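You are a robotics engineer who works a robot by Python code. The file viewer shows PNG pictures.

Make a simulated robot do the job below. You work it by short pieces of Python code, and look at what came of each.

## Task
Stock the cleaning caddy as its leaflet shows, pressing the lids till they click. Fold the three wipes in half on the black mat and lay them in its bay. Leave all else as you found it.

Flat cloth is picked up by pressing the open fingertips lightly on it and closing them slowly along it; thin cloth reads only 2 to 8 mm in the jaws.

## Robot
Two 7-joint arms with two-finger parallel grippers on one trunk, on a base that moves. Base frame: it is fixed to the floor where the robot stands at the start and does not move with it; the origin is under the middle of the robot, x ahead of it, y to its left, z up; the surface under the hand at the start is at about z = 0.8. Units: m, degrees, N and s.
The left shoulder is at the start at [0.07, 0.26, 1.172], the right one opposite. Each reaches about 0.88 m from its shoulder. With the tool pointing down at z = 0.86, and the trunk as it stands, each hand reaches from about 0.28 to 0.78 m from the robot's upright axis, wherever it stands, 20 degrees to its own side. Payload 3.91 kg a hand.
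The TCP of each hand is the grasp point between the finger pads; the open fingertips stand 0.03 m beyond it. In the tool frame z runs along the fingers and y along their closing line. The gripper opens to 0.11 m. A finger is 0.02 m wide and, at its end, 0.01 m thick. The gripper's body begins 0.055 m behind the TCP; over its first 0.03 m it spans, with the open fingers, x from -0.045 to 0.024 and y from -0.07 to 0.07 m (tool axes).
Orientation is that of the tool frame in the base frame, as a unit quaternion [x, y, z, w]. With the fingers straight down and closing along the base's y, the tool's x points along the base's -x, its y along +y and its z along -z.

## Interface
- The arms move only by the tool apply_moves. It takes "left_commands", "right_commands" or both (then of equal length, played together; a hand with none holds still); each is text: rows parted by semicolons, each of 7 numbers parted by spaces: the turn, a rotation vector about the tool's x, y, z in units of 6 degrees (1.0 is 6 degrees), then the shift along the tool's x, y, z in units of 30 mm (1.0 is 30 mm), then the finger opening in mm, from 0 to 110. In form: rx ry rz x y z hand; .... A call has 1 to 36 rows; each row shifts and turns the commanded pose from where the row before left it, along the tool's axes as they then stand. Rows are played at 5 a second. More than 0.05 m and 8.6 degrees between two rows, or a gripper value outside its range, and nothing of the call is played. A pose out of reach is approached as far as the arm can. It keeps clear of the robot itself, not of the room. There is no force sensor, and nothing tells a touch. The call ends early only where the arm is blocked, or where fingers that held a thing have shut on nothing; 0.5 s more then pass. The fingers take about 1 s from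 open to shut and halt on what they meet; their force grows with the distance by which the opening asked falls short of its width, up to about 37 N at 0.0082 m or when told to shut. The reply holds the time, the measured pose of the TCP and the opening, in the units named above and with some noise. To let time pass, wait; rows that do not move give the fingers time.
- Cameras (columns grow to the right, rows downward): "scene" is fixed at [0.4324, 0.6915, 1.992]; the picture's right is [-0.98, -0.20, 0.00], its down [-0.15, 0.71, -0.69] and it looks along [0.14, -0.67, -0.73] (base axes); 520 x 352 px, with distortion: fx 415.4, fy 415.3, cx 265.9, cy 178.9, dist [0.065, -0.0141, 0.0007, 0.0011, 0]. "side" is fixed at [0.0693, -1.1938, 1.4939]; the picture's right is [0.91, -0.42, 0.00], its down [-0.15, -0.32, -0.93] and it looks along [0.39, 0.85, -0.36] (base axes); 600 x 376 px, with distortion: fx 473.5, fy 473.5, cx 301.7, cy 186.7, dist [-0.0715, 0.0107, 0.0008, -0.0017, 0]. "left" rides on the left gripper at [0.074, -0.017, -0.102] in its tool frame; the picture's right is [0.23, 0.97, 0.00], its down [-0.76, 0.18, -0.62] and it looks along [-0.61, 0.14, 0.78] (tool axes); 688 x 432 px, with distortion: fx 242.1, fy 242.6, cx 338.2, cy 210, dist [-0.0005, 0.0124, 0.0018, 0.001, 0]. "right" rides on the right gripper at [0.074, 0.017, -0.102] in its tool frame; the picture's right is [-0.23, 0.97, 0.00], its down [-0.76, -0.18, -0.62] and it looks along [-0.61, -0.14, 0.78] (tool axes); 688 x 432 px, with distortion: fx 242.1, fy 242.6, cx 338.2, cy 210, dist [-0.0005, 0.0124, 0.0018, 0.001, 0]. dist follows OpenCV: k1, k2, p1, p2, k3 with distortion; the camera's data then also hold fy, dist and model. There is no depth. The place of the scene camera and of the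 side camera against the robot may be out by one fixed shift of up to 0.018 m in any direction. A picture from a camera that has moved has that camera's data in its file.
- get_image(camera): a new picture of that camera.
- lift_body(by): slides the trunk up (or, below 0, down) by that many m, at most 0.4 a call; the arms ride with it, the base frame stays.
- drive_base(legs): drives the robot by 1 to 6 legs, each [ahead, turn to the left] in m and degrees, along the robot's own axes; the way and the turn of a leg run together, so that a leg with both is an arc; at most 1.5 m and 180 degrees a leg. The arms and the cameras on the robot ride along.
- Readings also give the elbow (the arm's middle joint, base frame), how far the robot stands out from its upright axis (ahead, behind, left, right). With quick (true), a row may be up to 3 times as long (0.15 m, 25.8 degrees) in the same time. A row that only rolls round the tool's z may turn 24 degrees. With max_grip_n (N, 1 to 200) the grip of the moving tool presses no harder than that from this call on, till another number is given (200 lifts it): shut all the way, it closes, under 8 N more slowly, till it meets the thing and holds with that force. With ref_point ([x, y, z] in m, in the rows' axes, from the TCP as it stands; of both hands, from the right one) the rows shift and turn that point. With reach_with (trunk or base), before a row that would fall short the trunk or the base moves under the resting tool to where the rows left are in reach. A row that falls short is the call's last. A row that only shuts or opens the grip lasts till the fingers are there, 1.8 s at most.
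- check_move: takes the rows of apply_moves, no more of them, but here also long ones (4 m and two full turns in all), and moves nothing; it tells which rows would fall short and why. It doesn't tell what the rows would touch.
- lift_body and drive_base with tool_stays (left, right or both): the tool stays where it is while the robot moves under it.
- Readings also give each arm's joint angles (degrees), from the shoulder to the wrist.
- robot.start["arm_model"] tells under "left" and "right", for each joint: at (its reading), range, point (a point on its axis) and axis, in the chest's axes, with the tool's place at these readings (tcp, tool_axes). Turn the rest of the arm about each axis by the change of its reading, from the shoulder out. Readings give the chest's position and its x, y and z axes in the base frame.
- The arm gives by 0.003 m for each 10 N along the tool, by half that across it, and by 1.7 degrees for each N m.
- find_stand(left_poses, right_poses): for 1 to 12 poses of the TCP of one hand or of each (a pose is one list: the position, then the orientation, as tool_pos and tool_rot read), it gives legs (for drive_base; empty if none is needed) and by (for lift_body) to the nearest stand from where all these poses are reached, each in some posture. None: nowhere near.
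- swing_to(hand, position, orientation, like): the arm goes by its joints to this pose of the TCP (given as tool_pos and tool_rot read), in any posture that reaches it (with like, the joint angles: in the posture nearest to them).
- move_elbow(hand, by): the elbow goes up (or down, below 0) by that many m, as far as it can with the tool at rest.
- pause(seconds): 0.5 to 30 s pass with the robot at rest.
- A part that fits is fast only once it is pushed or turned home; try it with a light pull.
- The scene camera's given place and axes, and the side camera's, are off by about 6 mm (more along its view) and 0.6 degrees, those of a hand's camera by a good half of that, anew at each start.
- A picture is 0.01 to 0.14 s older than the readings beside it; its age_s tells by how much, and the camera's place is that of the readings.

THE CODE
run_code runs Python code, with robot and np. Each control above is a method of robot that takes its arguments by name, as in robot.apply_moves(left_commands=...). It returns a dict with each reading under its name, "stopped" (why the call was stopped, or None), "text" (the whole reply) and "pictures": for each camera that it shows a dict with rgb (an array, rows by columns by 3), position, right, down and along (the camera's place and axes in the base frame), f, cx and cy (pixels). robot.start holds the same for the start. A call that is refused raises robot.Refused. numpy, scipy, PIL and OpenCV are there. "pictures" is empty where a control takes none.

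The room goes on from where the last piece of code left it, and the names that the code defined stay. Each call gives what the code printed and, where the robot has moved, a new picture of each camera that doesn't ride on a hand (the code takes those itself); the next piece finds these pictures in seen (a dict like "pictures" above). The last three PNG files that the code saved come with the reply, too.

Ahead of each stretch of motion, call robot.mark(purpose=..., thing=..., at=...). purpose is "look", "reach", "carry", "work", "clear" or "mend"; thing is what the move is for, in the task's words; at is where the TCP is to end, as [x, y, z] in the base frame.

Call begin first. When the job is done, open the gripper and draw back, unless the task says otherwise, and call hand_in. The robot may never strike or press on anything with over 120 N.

Request:
begin()

```text
The code runs in /workdir/runs/start0.
clock: 0.0
left_tool_pos: [0.3146, 0.0402, 1.0327]
left_tool_rot: [-0.001, 1.0, -0.001, 0.0]
left_opening: 0.1099
left_joint angles: [118.2, 4.5, -89.3, 134.2, -71.5, 21.7, -136.4]
left_elbow: [0.404, 0.259, 1.352]
right_tool_pos: [0.4644, -0.3154, 1.02]
right_tool_rot: [0.001, 1.0, -0.001, 0.0]
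right_opening: 0.1099
right_joint angles: [125.0, 43.7, -118.7, 118.0, -75.5, 20.1, 160.7]
right_elbow: [0.318, -0.502, 1.327]
trunk travel left (down, up): [-0.682, 0.258]
robot x, y, heading: [0.0, 0.0015, -0.0]
stands out: [0.51, 0.28, 0.33, 0.58]
chest position: [0.0002, -0.0002, 1.1717]
chest axes: [[1.0, 0.0, -0.0002], [0.0, 1.0, 0.0002], [0.0002, -0.0002, 1.0]]
at 0 s; pictures: scene, side
```

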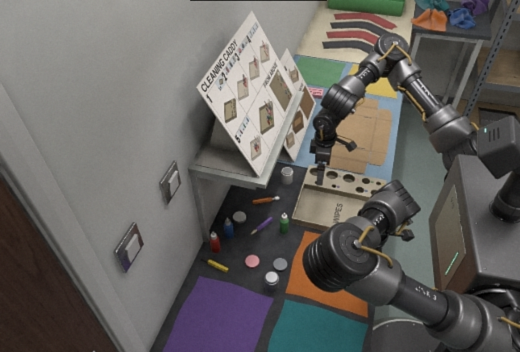

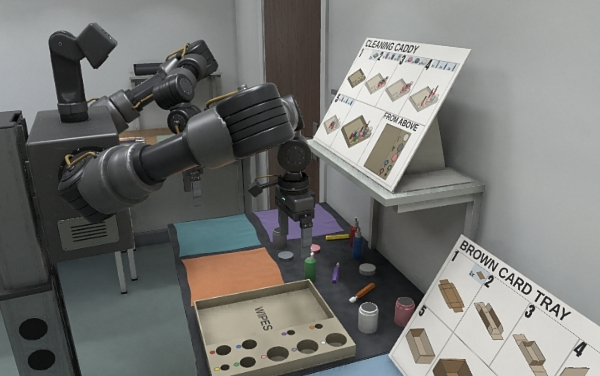

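```python
from PIL import Image
import json, cv2
print(robot.start.keys())
print({k:v for k,v in robot.start.items() if k not in('pictures',)})
def save(p,name,s=1):
    im=Image.fromarray(p['rgb'])
    if s!=1: im=im.resize((int(im.width*s),int(im.height*s)),Image.LANCZOS)
    im.save(name)
L=robot.get_image(camera='left'); R=robot.get_image(camera='right')
print(L.keys())
print({k:v for k,v in L['pictures']['left'].items() if k!='rgb'})
save(L['pictures']['left'],'l.png',2);save(R['pictures']['right'],'r.png',2)
```

```text
dict_keys(['stopped', 'text', 'clock', 'left_tool_pos', 'left_tool_rot', 'left_opening', 'left_joint angles', 'left_elbow', 'right_tool_pos', 'right_tool_rot', 'right_opening', 'right_joint angles', 'right_elbow', 'trunk travel left (down, up)', 'robot x, y, heading', 'stands out', 'chest position', 'chest axes', 'pictures', 'arm_model'])
{'stopped': None, 'text': 'clock: 0.0\nleft_tool_pos: [0.3146, 0.0402, 1.0327]\nleft_tool_rot: [-0.001, 1.0, -0.001, 0.0]\nleft_opening: 0.1099\nleft_joint angles: [118.2, 4.5, -89.3, 134.2, -71.5, 21.7, -136.4]\nleft_elbow: [0.404, 0.259, 1.352]\nright_tool_pos: [0.4644, -0.3154, 1.02]\nright_tool_rot: [0.001, 1.0, -0.001, 0.0]\nright_opening: 0.1099\nright_joint angles: [125.0, 43.7, -118.7, 118.0, -75.5, 20.1, 160.7]\nright_elbow: [0.318, -0.502, 1.327]\ntrunk travel left (down, up): [-0.682, 0.258]\nrobot x, y, heading: [0.0, 0.0015, -0.0]\nstands out: [0.51, 0.28, 0.33, 0.58]\nchest position: [0.0002, -0.0002, 1.1717]\nchest axes: [[1.0, 0.0, -0.0002], [0.0, 1.0, 0.0002], [0.0002, -0.0002, 1.0]]', 'clock': 0.0, 'left_tool_pos': [0.3146, 0.0402, 1.0327], 'left_tool_rot': [-0.001, 1.0, -0.001, 0.0], 'left_opening': 0.1099, 'left_joint angles': [118.2, 4.5, -89.3, 134.2, -71.5, 21.7, -136.4], 'left_elbow': [0.404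, 0.259, 1.352], 'right_tool_pos': [0.4644, -0.3154, 1.02], 'right_tool_rot': [0.001, 1.0, -0.001, 0.0], 'right_opening': 0.1099, 'right_joint angles': [125.0, 43.7, -118.7, 118.0, -75.5, 20.1, 160.7], 'right_elbow': [0.318, -0.502, 1.327], 'trunk travel left (down, up)': [-0.682, 0.258], 'robot x, y, heading': [0.0, 0.0015, -0.0], 'stands out': [0.51, 0.28, 0.33, 0.58], 'chest position': [0.0002, -0.0002, 1.1717], 'chest axes': [[1.0, 0.0, -0.0002], [0.0, 1.0, 0.0002], [0.0002, -0.0002, 1.0]], 'arm_model': {'left': {'at': [118.2, 4.49, -89.28, 134.21, -71.46, 21.71, -136.43], 'range': [[-66.0, 170.0], [-23.0, 147.0], [-147.0, 147.0], [2.0, 144.0], [-84.0, 84.0], [-115.0, 115.0], [-172.0, 172.0]], 'point': [[0.0698, 0.188, 0.0001], [0.0698, 0.2603, 0.0], [0.1695, 0.2692, 0.0535], [0.4042, 0.2591, 0.1799], [0.2934, 0.0607, 0.1231], [0.3143, 0.0408, 0.0512], [0.3143, 0.0407, -0.0038]], 'axis': [[0.0, -1.0, 0.0002], [-0.4727, 0.0001, 0.8812], [-0.8785, -0.0783, -0.4712], [0.4735, -0.0126, -0.8807], [-0.6737, 0.6389, -0.3714], [0.6885, 0.7253, -0.0012], [-0.0003, 0.0019, 1.0]], 'slides': [False, False, False, False, False, False, False], 'tcp': [0.3143, 0.0405, -0.1388], 'tool_axes': [[-1.0, -0.0011, -0.0003], [-0.0011, 1.0, -0.0019], [0.0003, -0.0019, -1.0]]}, 'right': {'at': [124.95, 43.65, -118.72, 118.03, -75.5, 20.11, 160.68], 'range': [[-66.0, 170.0], [-23.0, 147.0], [-147.0, 147.0], [2.0, 144.0], [-84.0, 84.0], [-115.0, 115.0], [-172.0, 172.0]], 'point': [[0.0698, -0.1876, 0.0001], [0.0698, -0.26, 0.0001], [0.1371, -0.3383, 0.0472], [0.3181, -0.5015, 0.1556], [0.439, -0.3059, 0.1114], [0.4641, -0.3148, 0.0386], [0.4641, -0.3149, -0.0164]], 'axis': [[0.0, -1.0, 0.0002], [0.573, -0.0001, -0.8195], [0.593, -0.6902, 0.4147], [-0.2307, 0.3479, 0.9087], [0.886, -0.3111, 0.344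], [0.3318, 0.9434, -0.0015], [-0.0003, -0.0014, -1.0]], 'slides': [False, False, False, False, False, False, False], 'tcp': [0.464, -0.3151, -0.1514], 'tool_axes': [[-1.0, 0.0011, 0.0003], [0.0011, 1.0, -0.0014], [-0.0003, -0.0014, -1.0]]}}}
dict_keys(['stopped', 'text', 'taken', 'pictures'])
{'position': array([0.2423, 0.0229, 1.135 ]), 'right': array([-0.2276,  0.9737, -0.0021]), 'down': array([0.7613, 0.1792, 0.6232]), 'along': array([ 0.6072,  0.1402, -0.7821]), 'f': 242.1, 'cx': 338.2, 'cy': 210.0, 'fy': 242.6, 'dist': array([-0.0005,  0.0124,  0.0018,  0.001 ,  0.    ]), 'model': 'radial', 'age_s': 0.034}
at 0 s; pictures: l.png, r.png
```

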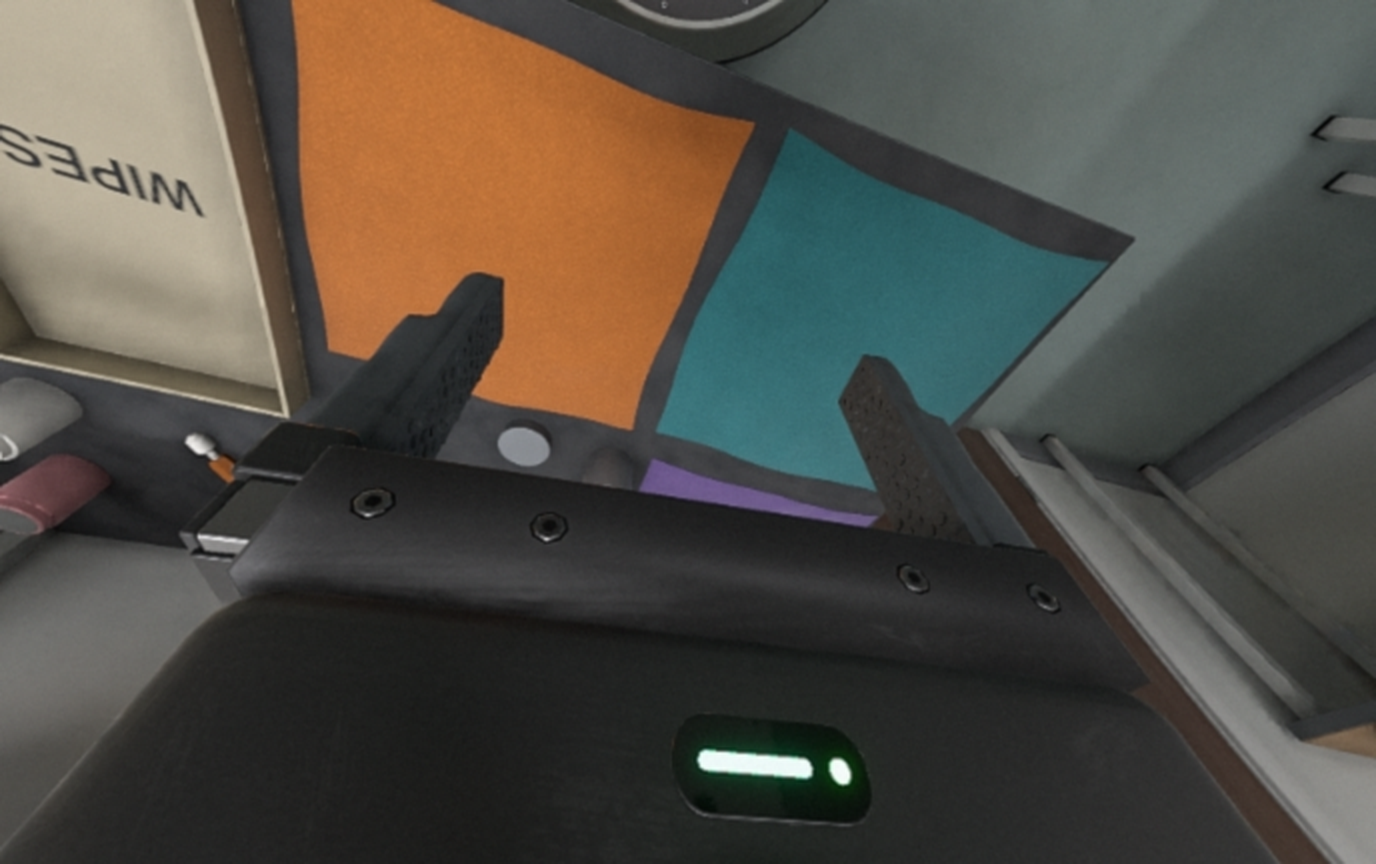

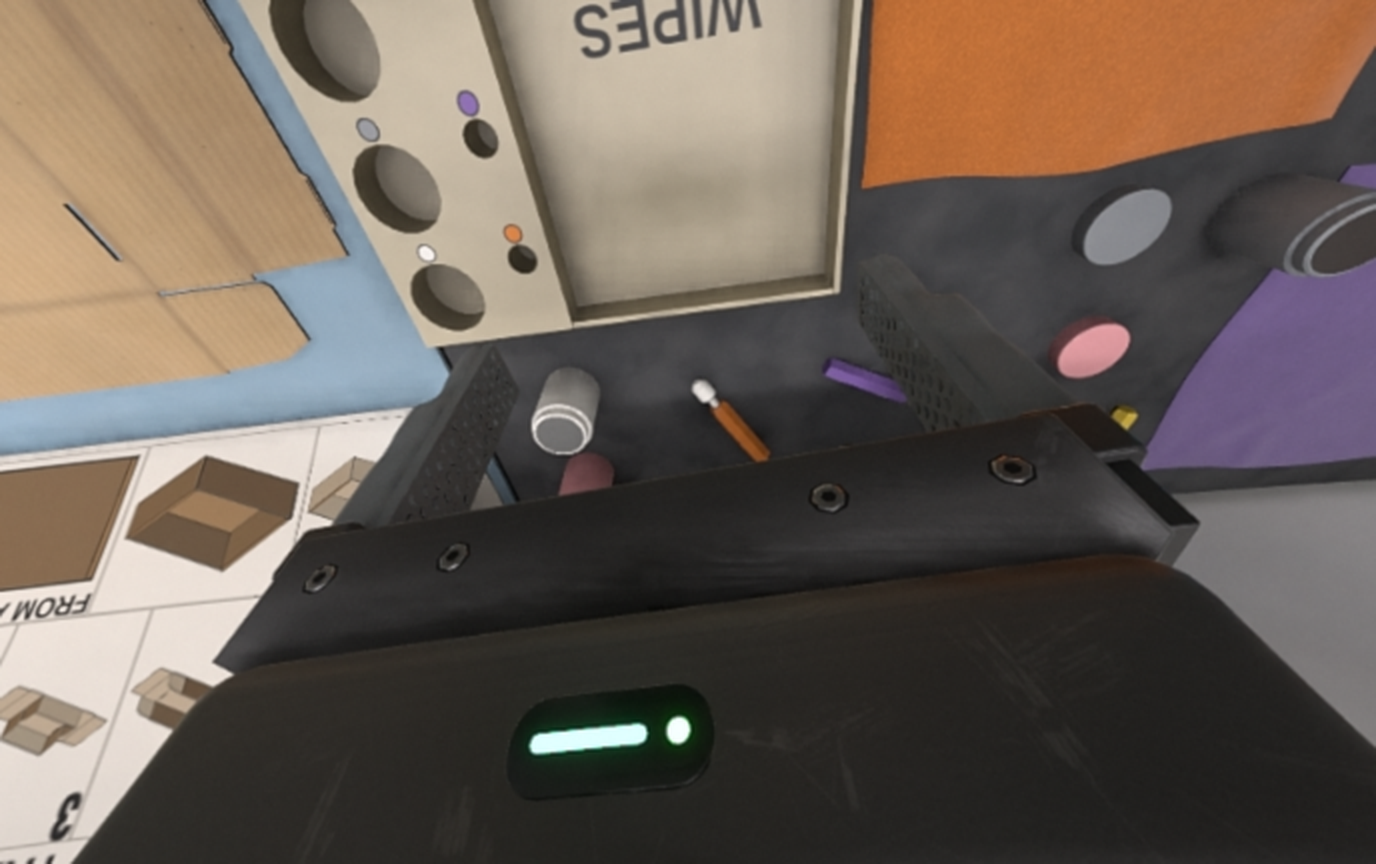

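```python
def avg(cam,n=6):
    ps=[robot.get_image(camera=cam)['pictures'][cam] for i in range(n)]
    p=dict(ps[-1]); p['rgb']=np.mean([q['rgb'] for q in ps],0).round().astype(np.uint8); return p
def crop(p,box,name,s=4):
    im=Image.fromarray(p['rgb']).crop(box)
    im=im.resize((int(im.width*s),int(im.height*s)),Image.BICUBIC); im.save(name)
S0=avg('scene',10); D0=avg('side',10); L0=avg('left'); R0=avg('right')
crop(D0,(300,25,480,205),'a.png',7)
crop(S0,(185,0,325,185),'b.png',7)
crop(S0,(150,150,400,352),'c.png',5)
```

```text
at 0 s; pictures: a.png, b.png, c.png
```

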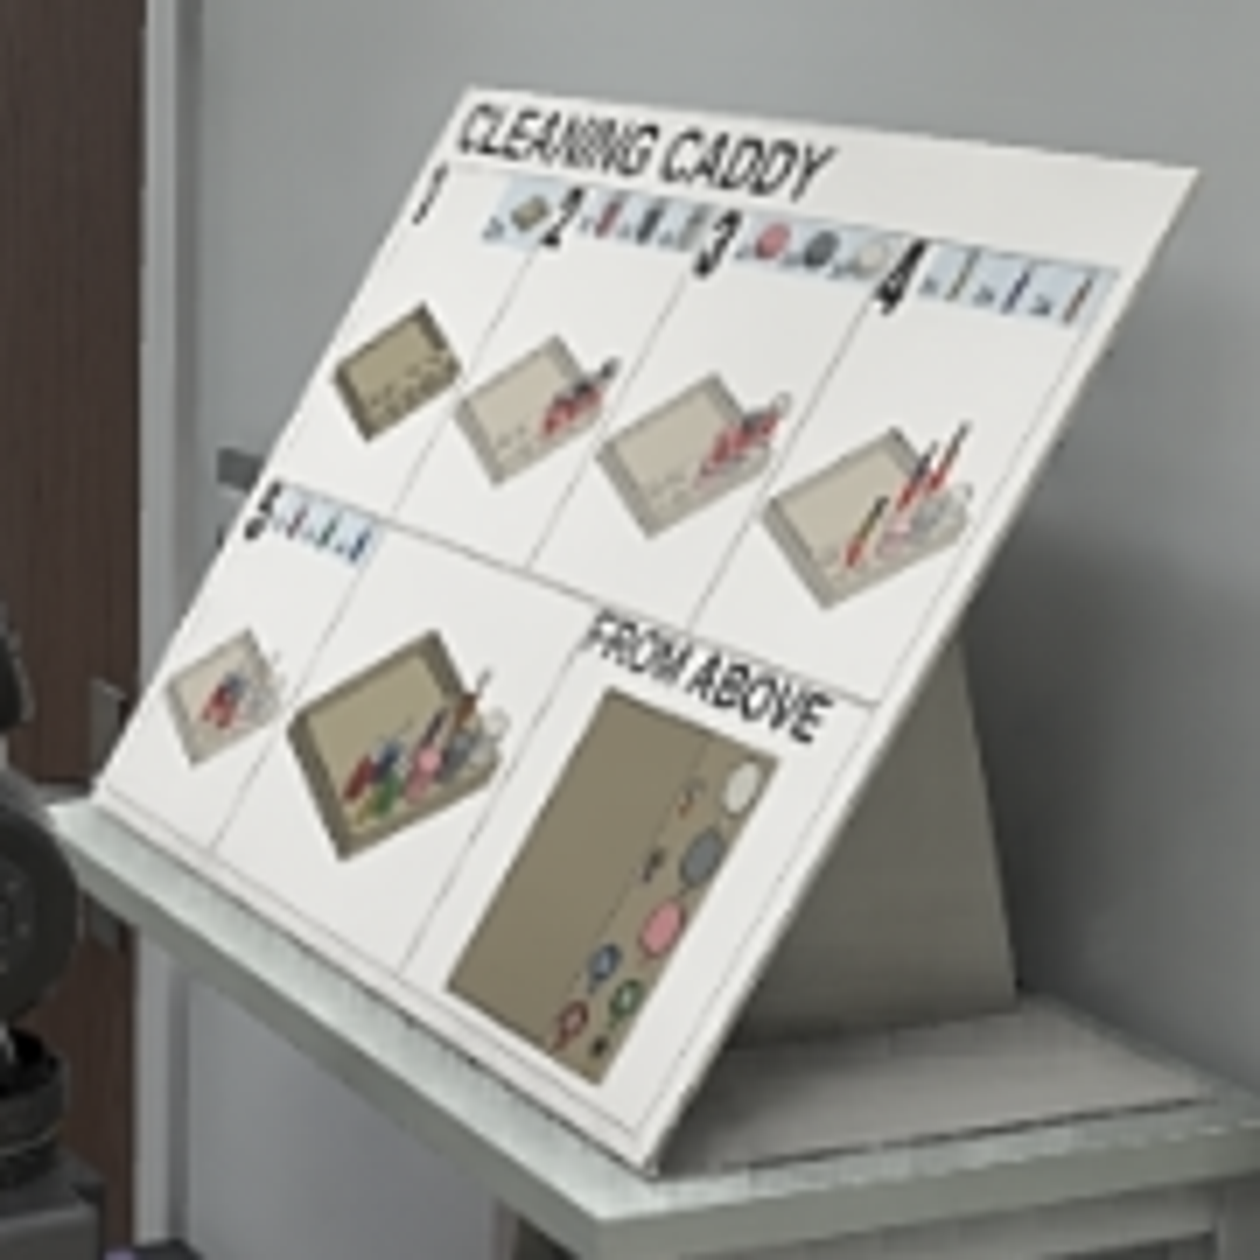

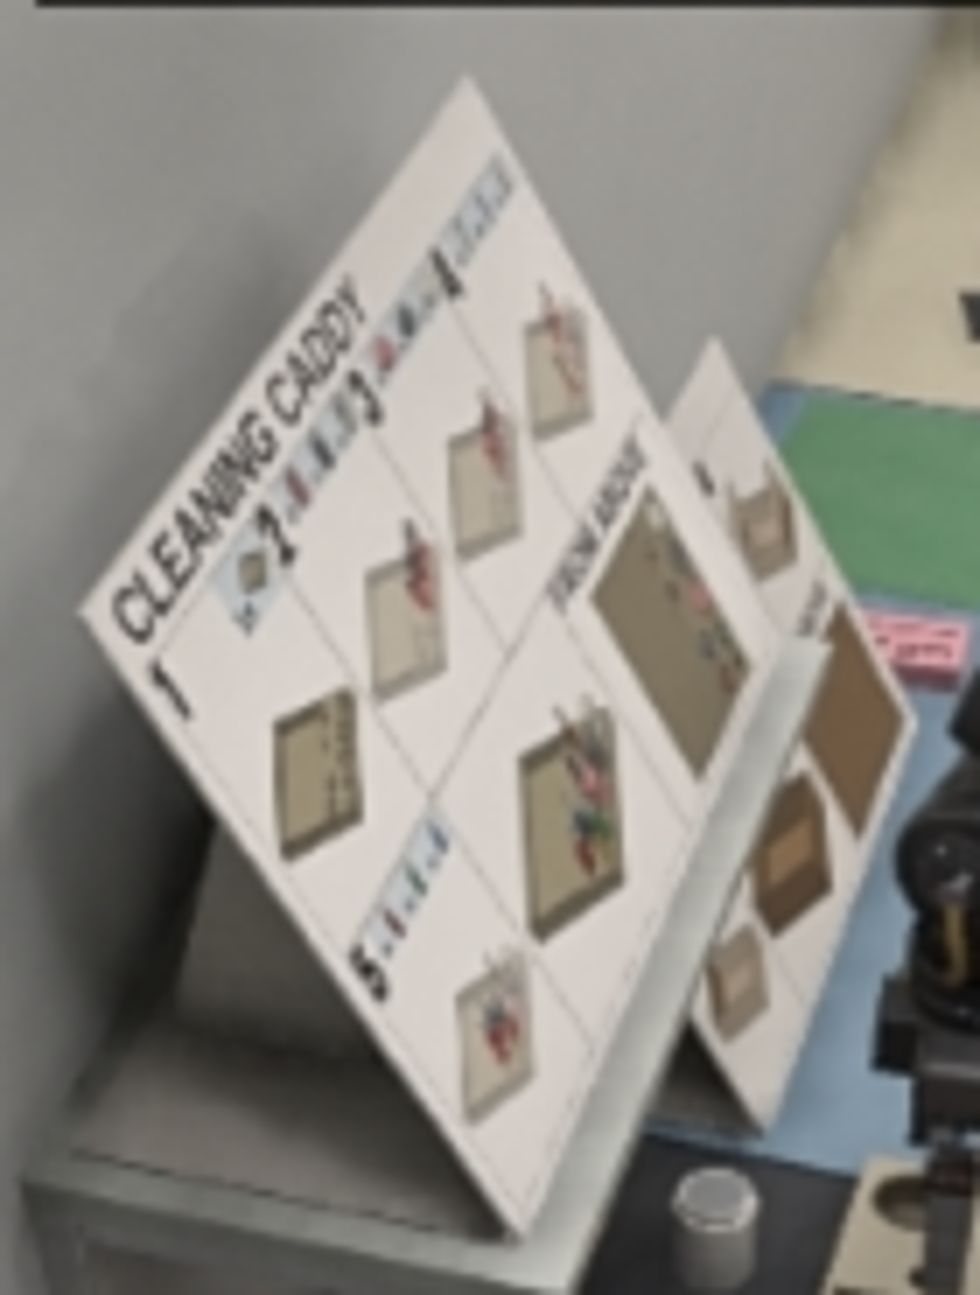

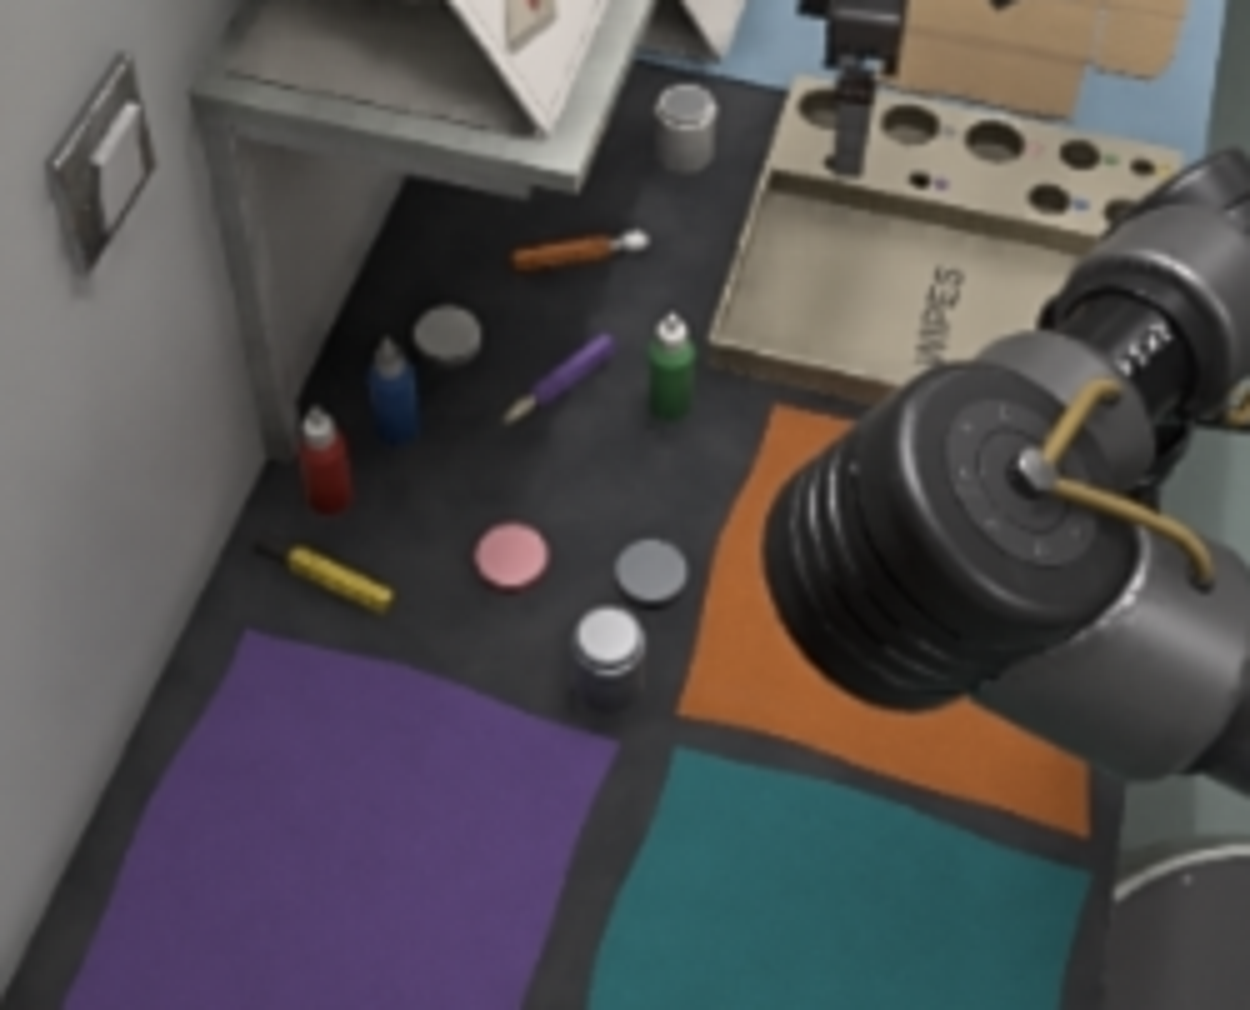

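```python
crop(D0,(160,195,440,376),'a.png',5)
# rectify the leaflet
def rect(p,pts,W,H):
    M=cv2.getPerspectiveTransform(np.float32(pts),np.float32([[0,0],[W,0],[W,H],[0,H]]))
    return cv2.warpPerspective(p['rgb'],M,(W,H),flags=cv2.INTER_CUBIC)
pts=np.array([[470,88],[1198,170],[655,1170],[92,795]])/7+[300,25]-0.5
Image.fromarray(rect(D0,pts,1400,1100)).save('b.png')
pts=np.array([[80,610],[467,78],[800,640],[520,1238]])/7+[185,0]-0.5
Image.fromarray(rect(S0,pts,1400,1100)).save('c.png')
```

```text
at 0 s; pictures: a.png, b.png, c.png
```

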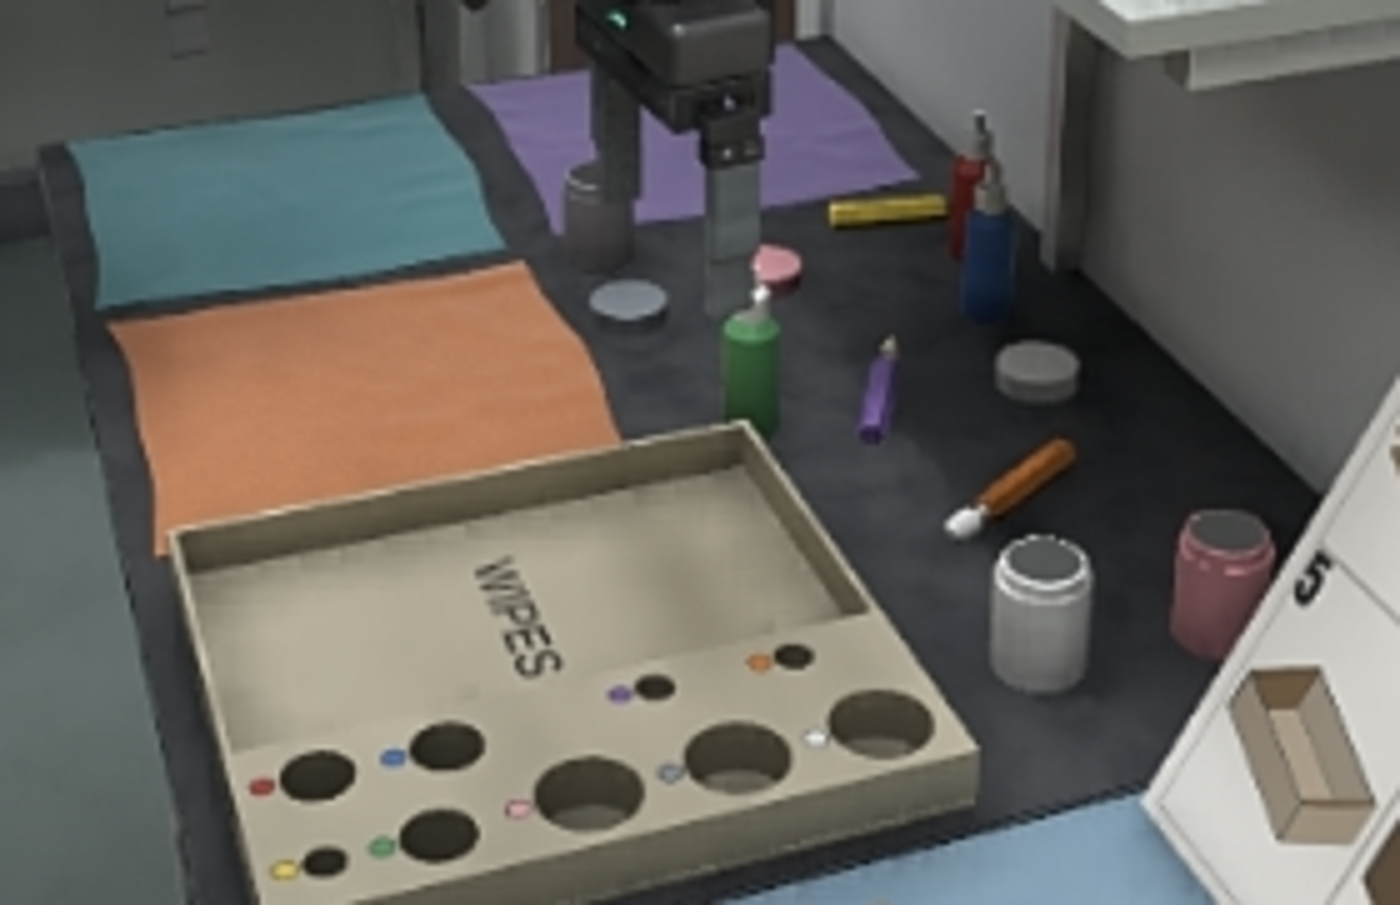

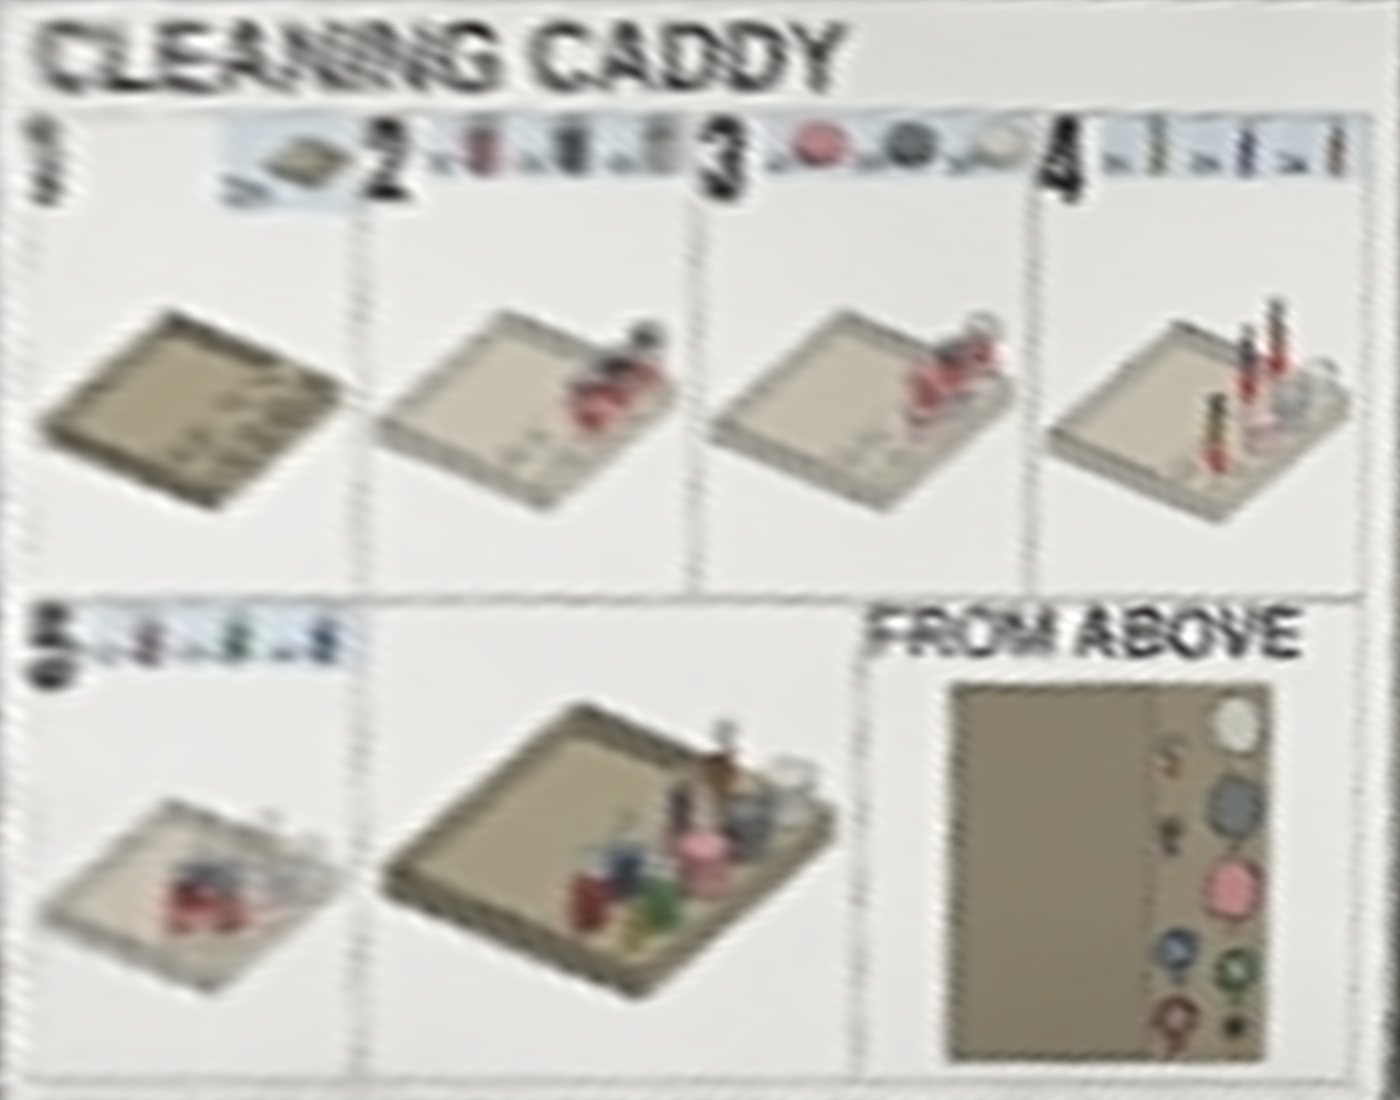

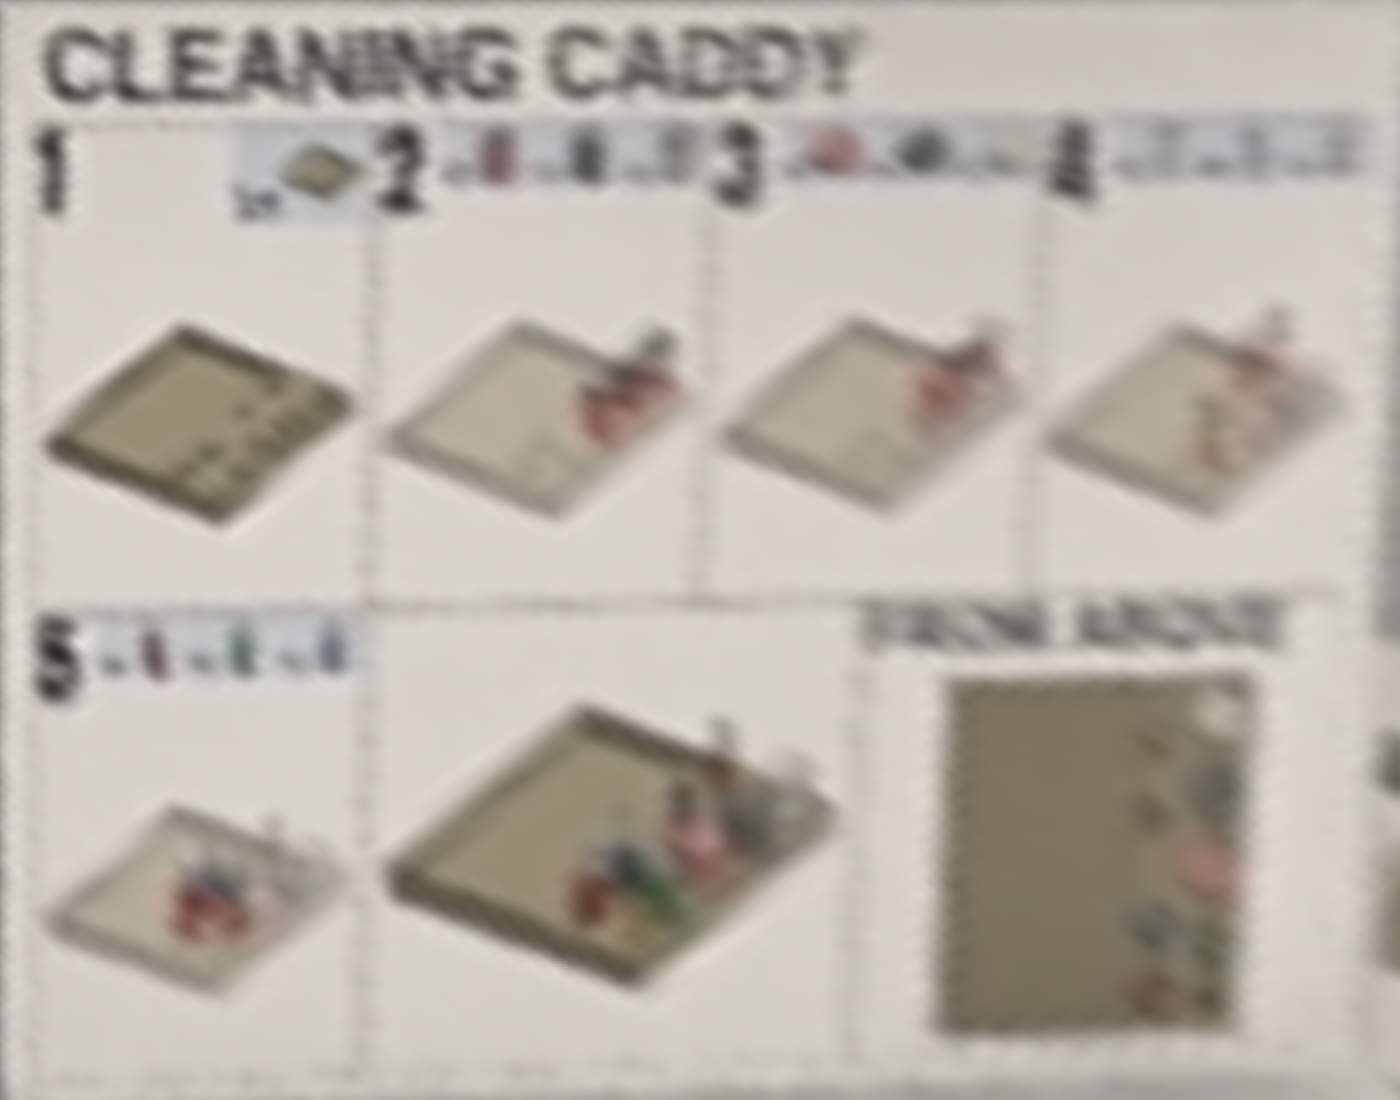

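```python
from scipy.spatial.transform import Rotation as Rot, Slerp
from scipy.optimize import least_squares
def Kd(p):
    return np.array([[p['f'],0,p['cx']],[0,p.get('fy',p['f']),p['cy']],[0,0,1.]]), np.array(p.get('dist',np.zeros(5)),float)
def Rc(p):
    M=np.array([p['right'],p['down'],p['along']],float)
    u,s,vt=np.linalg.svd(M); return u@vt
def ray(p,uv):
    K,d=Kd(p); n=cv2.undistortPoints(np.array(uv,float).reshape(-1,1,2),K,d).reshape(-1,2)
    v=np.c_[n,np.ones(len(n))]@Rc(p); v/=np.linalg.norm(v,axis=1)[:,None]
    return v[0] if np.ndim(uv)==1 else v
def onz(p,uv,z):
    v=ray(p,uv); o=np.array(p['position'],float)
    if v.ndim==1: return o+v*(z-o[2])/v[2]
    return o+v*((z-o[2])/v[:,2])[:,None]
def proj(p,X):
    X=np.array(X,float); K,d=Kd(p)
    c=(X.reshape(-1,3)-p['position'])@Rc(p).T
    uv=cv2.projectPoints(c,np.zeros(3),np.zeros(3),K,d)[0].reshape(-1,2)
    return uv[0] if X.ndim==1 else uv
def tri(*obs):
    A=np.zeros((3,3));b=np.zeros(3)
    for p,uv in obs:
        v=ray(p,uv); M=np.eye(3)-np.outer(v,v); A+=M; b+=M@p['position']
    X=np.linalg.solve(A,b)
    return X,[float(np.round(np.linalg.norm(np.cross(X-p['position'],ray(p,uv)))*1000,1)) for p,uv in obs]
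np.set_printoptions(precision=4,suppress=True,linewidth=150)
def ortho(p,x0,x1,y0,y1,z,res=0.001):
    # top view: image up = +x, image left = +y
    xs=np.arange(x1,x0,-res); ys=np.arange(y1,y0,-res)
    X,Y=np.meshgrid(xs,ys,indexing='ij')
    P=np.c_[X.ravel(),Y.ravel(),np.full(X.size,z)]
    c=(P-p['position'])@Rc(p).T
    K,d=Kd(p); x=c[:,0]/c[:,2]; y=c[:,1]/c[:,2]; r2=x*x+y*y
    k=1+d[0]*r2+d[1]*r2**2+d[4]*r2**3
    u=K[0,0]*(x*k+2*d[2]*x*y+d[3]*(r2+2*x*x))+K[0,2]; v=K[1,1]*(y*k+d[2]*(r2+2*y*y)+2*d[3]*x*y)+K[1,2]
    bad=(c[:,2]<=0.01)|(r2>4); u[bad]=-9; v[bad]=-9
    return cv2.remap(p['rgb'],u.reshape(X.shape).astype(np.float32),v.reshape(X.shape).astype(np.float32),cv2.INTER_CUBIC)
def orthog(p,x0,x1,y0,y1,z,name,res=0.001,step=0.05,gain=1.0):
    im=ortho(p,x0,x1,y0,y1,z,res); im=np.clip(255*(im/255.)**(1/gain),0,255).astype(np.uint8); ov=im.copy()
    for x in np.arange(np.ceil(x0/step)*step,x1,step):
        r=int(round((x1-x)/res)); cv2.line(ov,(0,r),(im.shape[1],r),(255,255,0),1)
    for y in np.arange(np.ceil(y0/step)*step,y1,step):
        c=int(round((y1-y)/res)); cv2.line(ov,(c,0),(c,im.shape[0]),(255,255,0),1)
    im=cv2.addWeighted(im,.75,ov,.25,0)
    for x in np.arange(np.ceil(x0/step)*step,x1,step):
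        r=int(round((x1-x)/res)); cv2.putText(im,'%.2f'%x,(2,r-2),0,.45,(0,255,255),1)
    for y in np.arange(np.ceil(y0/step)*step,y1,step):
        c=int(round((y1-y)/res)); cv2.putText(im,'%.2f'%y,(c+2,12),0,.45,(0,255,255),1)
    if name: Image.fromarray(im).save(name)
    return im
print({k:v for k,v in S0.items() if k!='rgb'}); print({k:v for k,v in D0.items() if k!='rgb'})
s=lambda u,v:(S0,np.array([u/5+150-.5,v/5+150-.5]))
d=lambda u,v:(D0,np.array([u/5+160-.5,v/5+195-.5]))
r=lambda u,v:(R0,np.array([u/2-.5,v/2-.5]))
l=lambda u,v:(L0,np.array([u/2-.5,v/2-.5]))
pts={'pinklid':[s(511,553),d(776,263),r(1093,348)],
'greylid':[s(651,569),d(628,298),r(1127,226),l(524,446)],
'whitelid':[s(447,331),d(1037,358)],
'whitejar':[s(686,102),d(1043,558),r(562,432)],
'greyjar':[s(608,632),r(1350,238)],
'orange corner':[s(678,713),d(527,262),r(1333,119),l(632,429)],
'orange c2':[s(1090,836),d(108,324),l(754,123)],
'orange c3':[s(775,404),r(863,187),l(329,350)],
'teal c':[s(677,746),d(506,247),l(657,433)],
'teal c2':[s(1091,875),d(98,308),l(790,128)],
'caddy c':[s(710,338),d(746,421),r(839,292),l(288,415)],
'caddy c2':[s(797,78),d(978,745),r(425,346)],
'purple dot':[s(941,184),d(619,694),r(468,102)],
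'grey dot':[s(950,131),d(670,772),r(368,129)],
'red tip':[s(316,408),d(980,112)],'blue tip':[s(389,338),d(995,160)],'green tip':[s(673,314),d(762,287)],
'purplecorner':[s(247,630),d(918,177)],
}
for k,o in pts.items(): 
    print(k,tri(*o), 'hands:',tri(*o[-2:]))
```

```text
{'position': array([0.4324, 0.6915, 1.992 ]), 'right': array([-0.9788, -0.205 ,  0.    ]), 'down': array([-0.1487,  0.7099, -0.6884]), 'along': array([ 0.1411, -0.6738, -0.7253]), 'f': 415.4, 'cx': 265.9, 'cy': 178.9, 'fy': 415.3, 'dist': array([ 0.065 , -0.0141,  0.0007,  0.0011,  0.    ]), 'model': 'radial', 'age_s': 0.04}
{'position': array([ 0.0693, -1.1938,  1.4939]), 'right': array([ 0.9081, -0.4187,  0.    ]), 'down': array([-0.1489, -0.3229, -0.9346]), 'along': array([ 0.3914,  0.8488, -0.3556]), 'f': 473.5, 'cx': 301.7, 'cy': 186.7, 'fy': 473.5, 'dist': array([-0.0715,  0.0107,  0.0008, -0.0017,  0.    ]), 'model': 'radial', 'age_s': 0.045}
pinklid (array([ 0.6386, -0.0405,  0.8051]), [5.4, 6.0, 0.7]) hands: (array([ 0.6448, -0.0358,  0.8013]), [3.1, 3.1])
greylid (array([ 0.545 , -0.0459,  0.8094]), [5.7, 1.9, 2.7, 6.8]) hands: (array([ 0.5486, -0.0468,  0.8104]), [3.7, 3.7])
whitelid (array([ 0.7234, -0.2099,  0.8082]), [2.8, 2.8]) hands: (array([ 0.7234, -0.2099,  0.8082]), [2.8, 2.8])
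whitejar (array([ 0.5875, -0.4295,  0.8543]), [2.4, 1.8, 0.9]) hands: (array([ 0.5893, -0.4295,  0.8537]), [0.4, 0.4])
greyjar (array([0.5574, 0.0302, 0.8489]), [3.3, 3.3]) hands: (array([0.5574, 0.0302, 0.8489]), [3.3, 3.3])
orange corner (array([0.5135, 0.0452, 0.7975]), [8.4, 3.0, 2.4, 7.0]) hands: (array([0.5174, 0.0444, 0.7998]), [2.8, 2.8])
orange c2 (array([0.2611, 0.0754, 0.7971]), [9.7, 2.9, 11.1]) hands: (array([0.2664, 0.0774, 0.7932]), [6.2, 6.2])
orange c3 (array([ 0.4856, -0.2001,  0.8031]), [6.9, 4.2, 6.2]) hands: (array([ 0.4903, -0.202 ,  0.8013]), [3.7, 3.7])
teal c (array([0.5087, 0.0682, 0.7998]), [7.1, 4.3, 8.9]) hands: (array([0.5128, 0.0672, 0.7995]), [5.9, 5.9])
teal c2 (array([0.2593, 0.0983, 0.7959]), [9.5, 2.2, 10.5]) hands: (array([0.2644, 0.0996, 0.7929]), [5.7, 5.7])
caddy c (array([ 0.5365, -0.2255,  0.8296]), [5.1, 3.0, 1.8, 5.8]) hands: (array([ 0.5402, -0.2255,  0.8303]), [2.5, 2.5])
caddy c2 (array([ 0.5107, -0.5028,  0.8285]), [4.8, 2.1, 2.8]) hands: (array([ 0.5125, -0.5041,  0.8297]), [0.3, 0.3])
purple dot (array([ 0.3882, -0.407 ,  0.8285]), [3.5, 0.3, 3.7]) hands: (array([ 0.3901, -0.4066,  0.8277]), [1.9, 1.9])
grey dot (array([ 0.387 , -0.4636,  0.8291]), [4.2, 0.3, 4.0]) hands: (array([ 0.3894, -0.4631,  0.8282]), [1.7, 1.7])
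red tip (array([ 0.7691, -0.0656,  0.8931]), [1.5, 1.5]) hands: (array([ 0.7691, -0.0656,  0.8931]), [1.5, 1.5])
blue tip (array([ 0.739 , -0.1308,  0.8945]), [2.8, 2.8]) hands: (array([ 0.739 , -0.1308,  0.8945]), [2.8, 2.8])
green tip (array([ 0.5568, -0.1963,  0.8859]), [2.2, 2.2]) hands: (array([ 0.5568, -0.1963,  0.8859]), [2.2, 2.2])
purplecorner (array([0.7914, 0.0456, 0.7951]), [2.0, 2.0]) hands: (array([0.7914, 0.0456, 0.7951]), [2.0, 2.0])
at 0 s; pictures: none, as the robot has not moved
```

```python
orthog(S0,0.15,0.92,-0.62,0.45,0.8,'a.png',res=0.0008,gain=1.3)
orthog(D0,0.15,0.92,-0.62,0.45,0.8,'b.png',res=0.0008,gain=1.3)
orthog(L0,0.15,0.92,-0.62,0.45,0.8,'c.png',res=0.0008,gain=1.3)
print('shelf',tri(s(580,175),d(1150,35)))
sb=lambda u,v:(S0,np.array([u/7+185-.5,v/7-.5]))
db=lambda u,v:(D0,np.array([u/7+300-.5,v/7+25-.5]))
print('shelf front left', tri(s(580,165),db(45,812)))
print('shelf front right', tri(sb(795,640),db(600,1215)), tri(sb(828,645),db(600,1215)))
print('leaflet TL',tri(sb(80,610),db(470,88)),'TR',tri(sb(467,78),db(1198,170)),'BL',tri(sb(520,1238),db(92,795)),'BR',tri(sb(800,640),db(655,1170)))
print('leaflet2 TL? BL',tri(s(725,55),d(1142,803)))
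```

```text
shelf (array([ 0.6818, -0.2572,  1.0003]), [67.2, 67.2])
shelf front left (array([ 0.5958, -0.0738,  1.1553]), [2.5, 2.5])
shelf front right (array([ 0.5661, -0.5081,  1.1585]), [6.5, 6.5]) (array([ 0.5553, -0.514 ,  1.1587]), [0.1, 0.1])
leaflet TL (array([ 0.7654, -0.0945,  1.4248]), [1.8, 1.8]) TR (array([ 0.7296, -0.5099,  1.4257]), [0.5, 0.5]) BL (array([ 0.6144, -0.0831,  1.1637]), [0.5, 0.5]) BR (array([ 0.5716, -0.51  ,  1.1654]), [3.9, 3.9])
leaflet2 TL? BL (array([ 0.5715, -0.54  ,  0.8037]), [1.8, 1.8])
at 0 s; pictures: a.png, b.png, c.png
```

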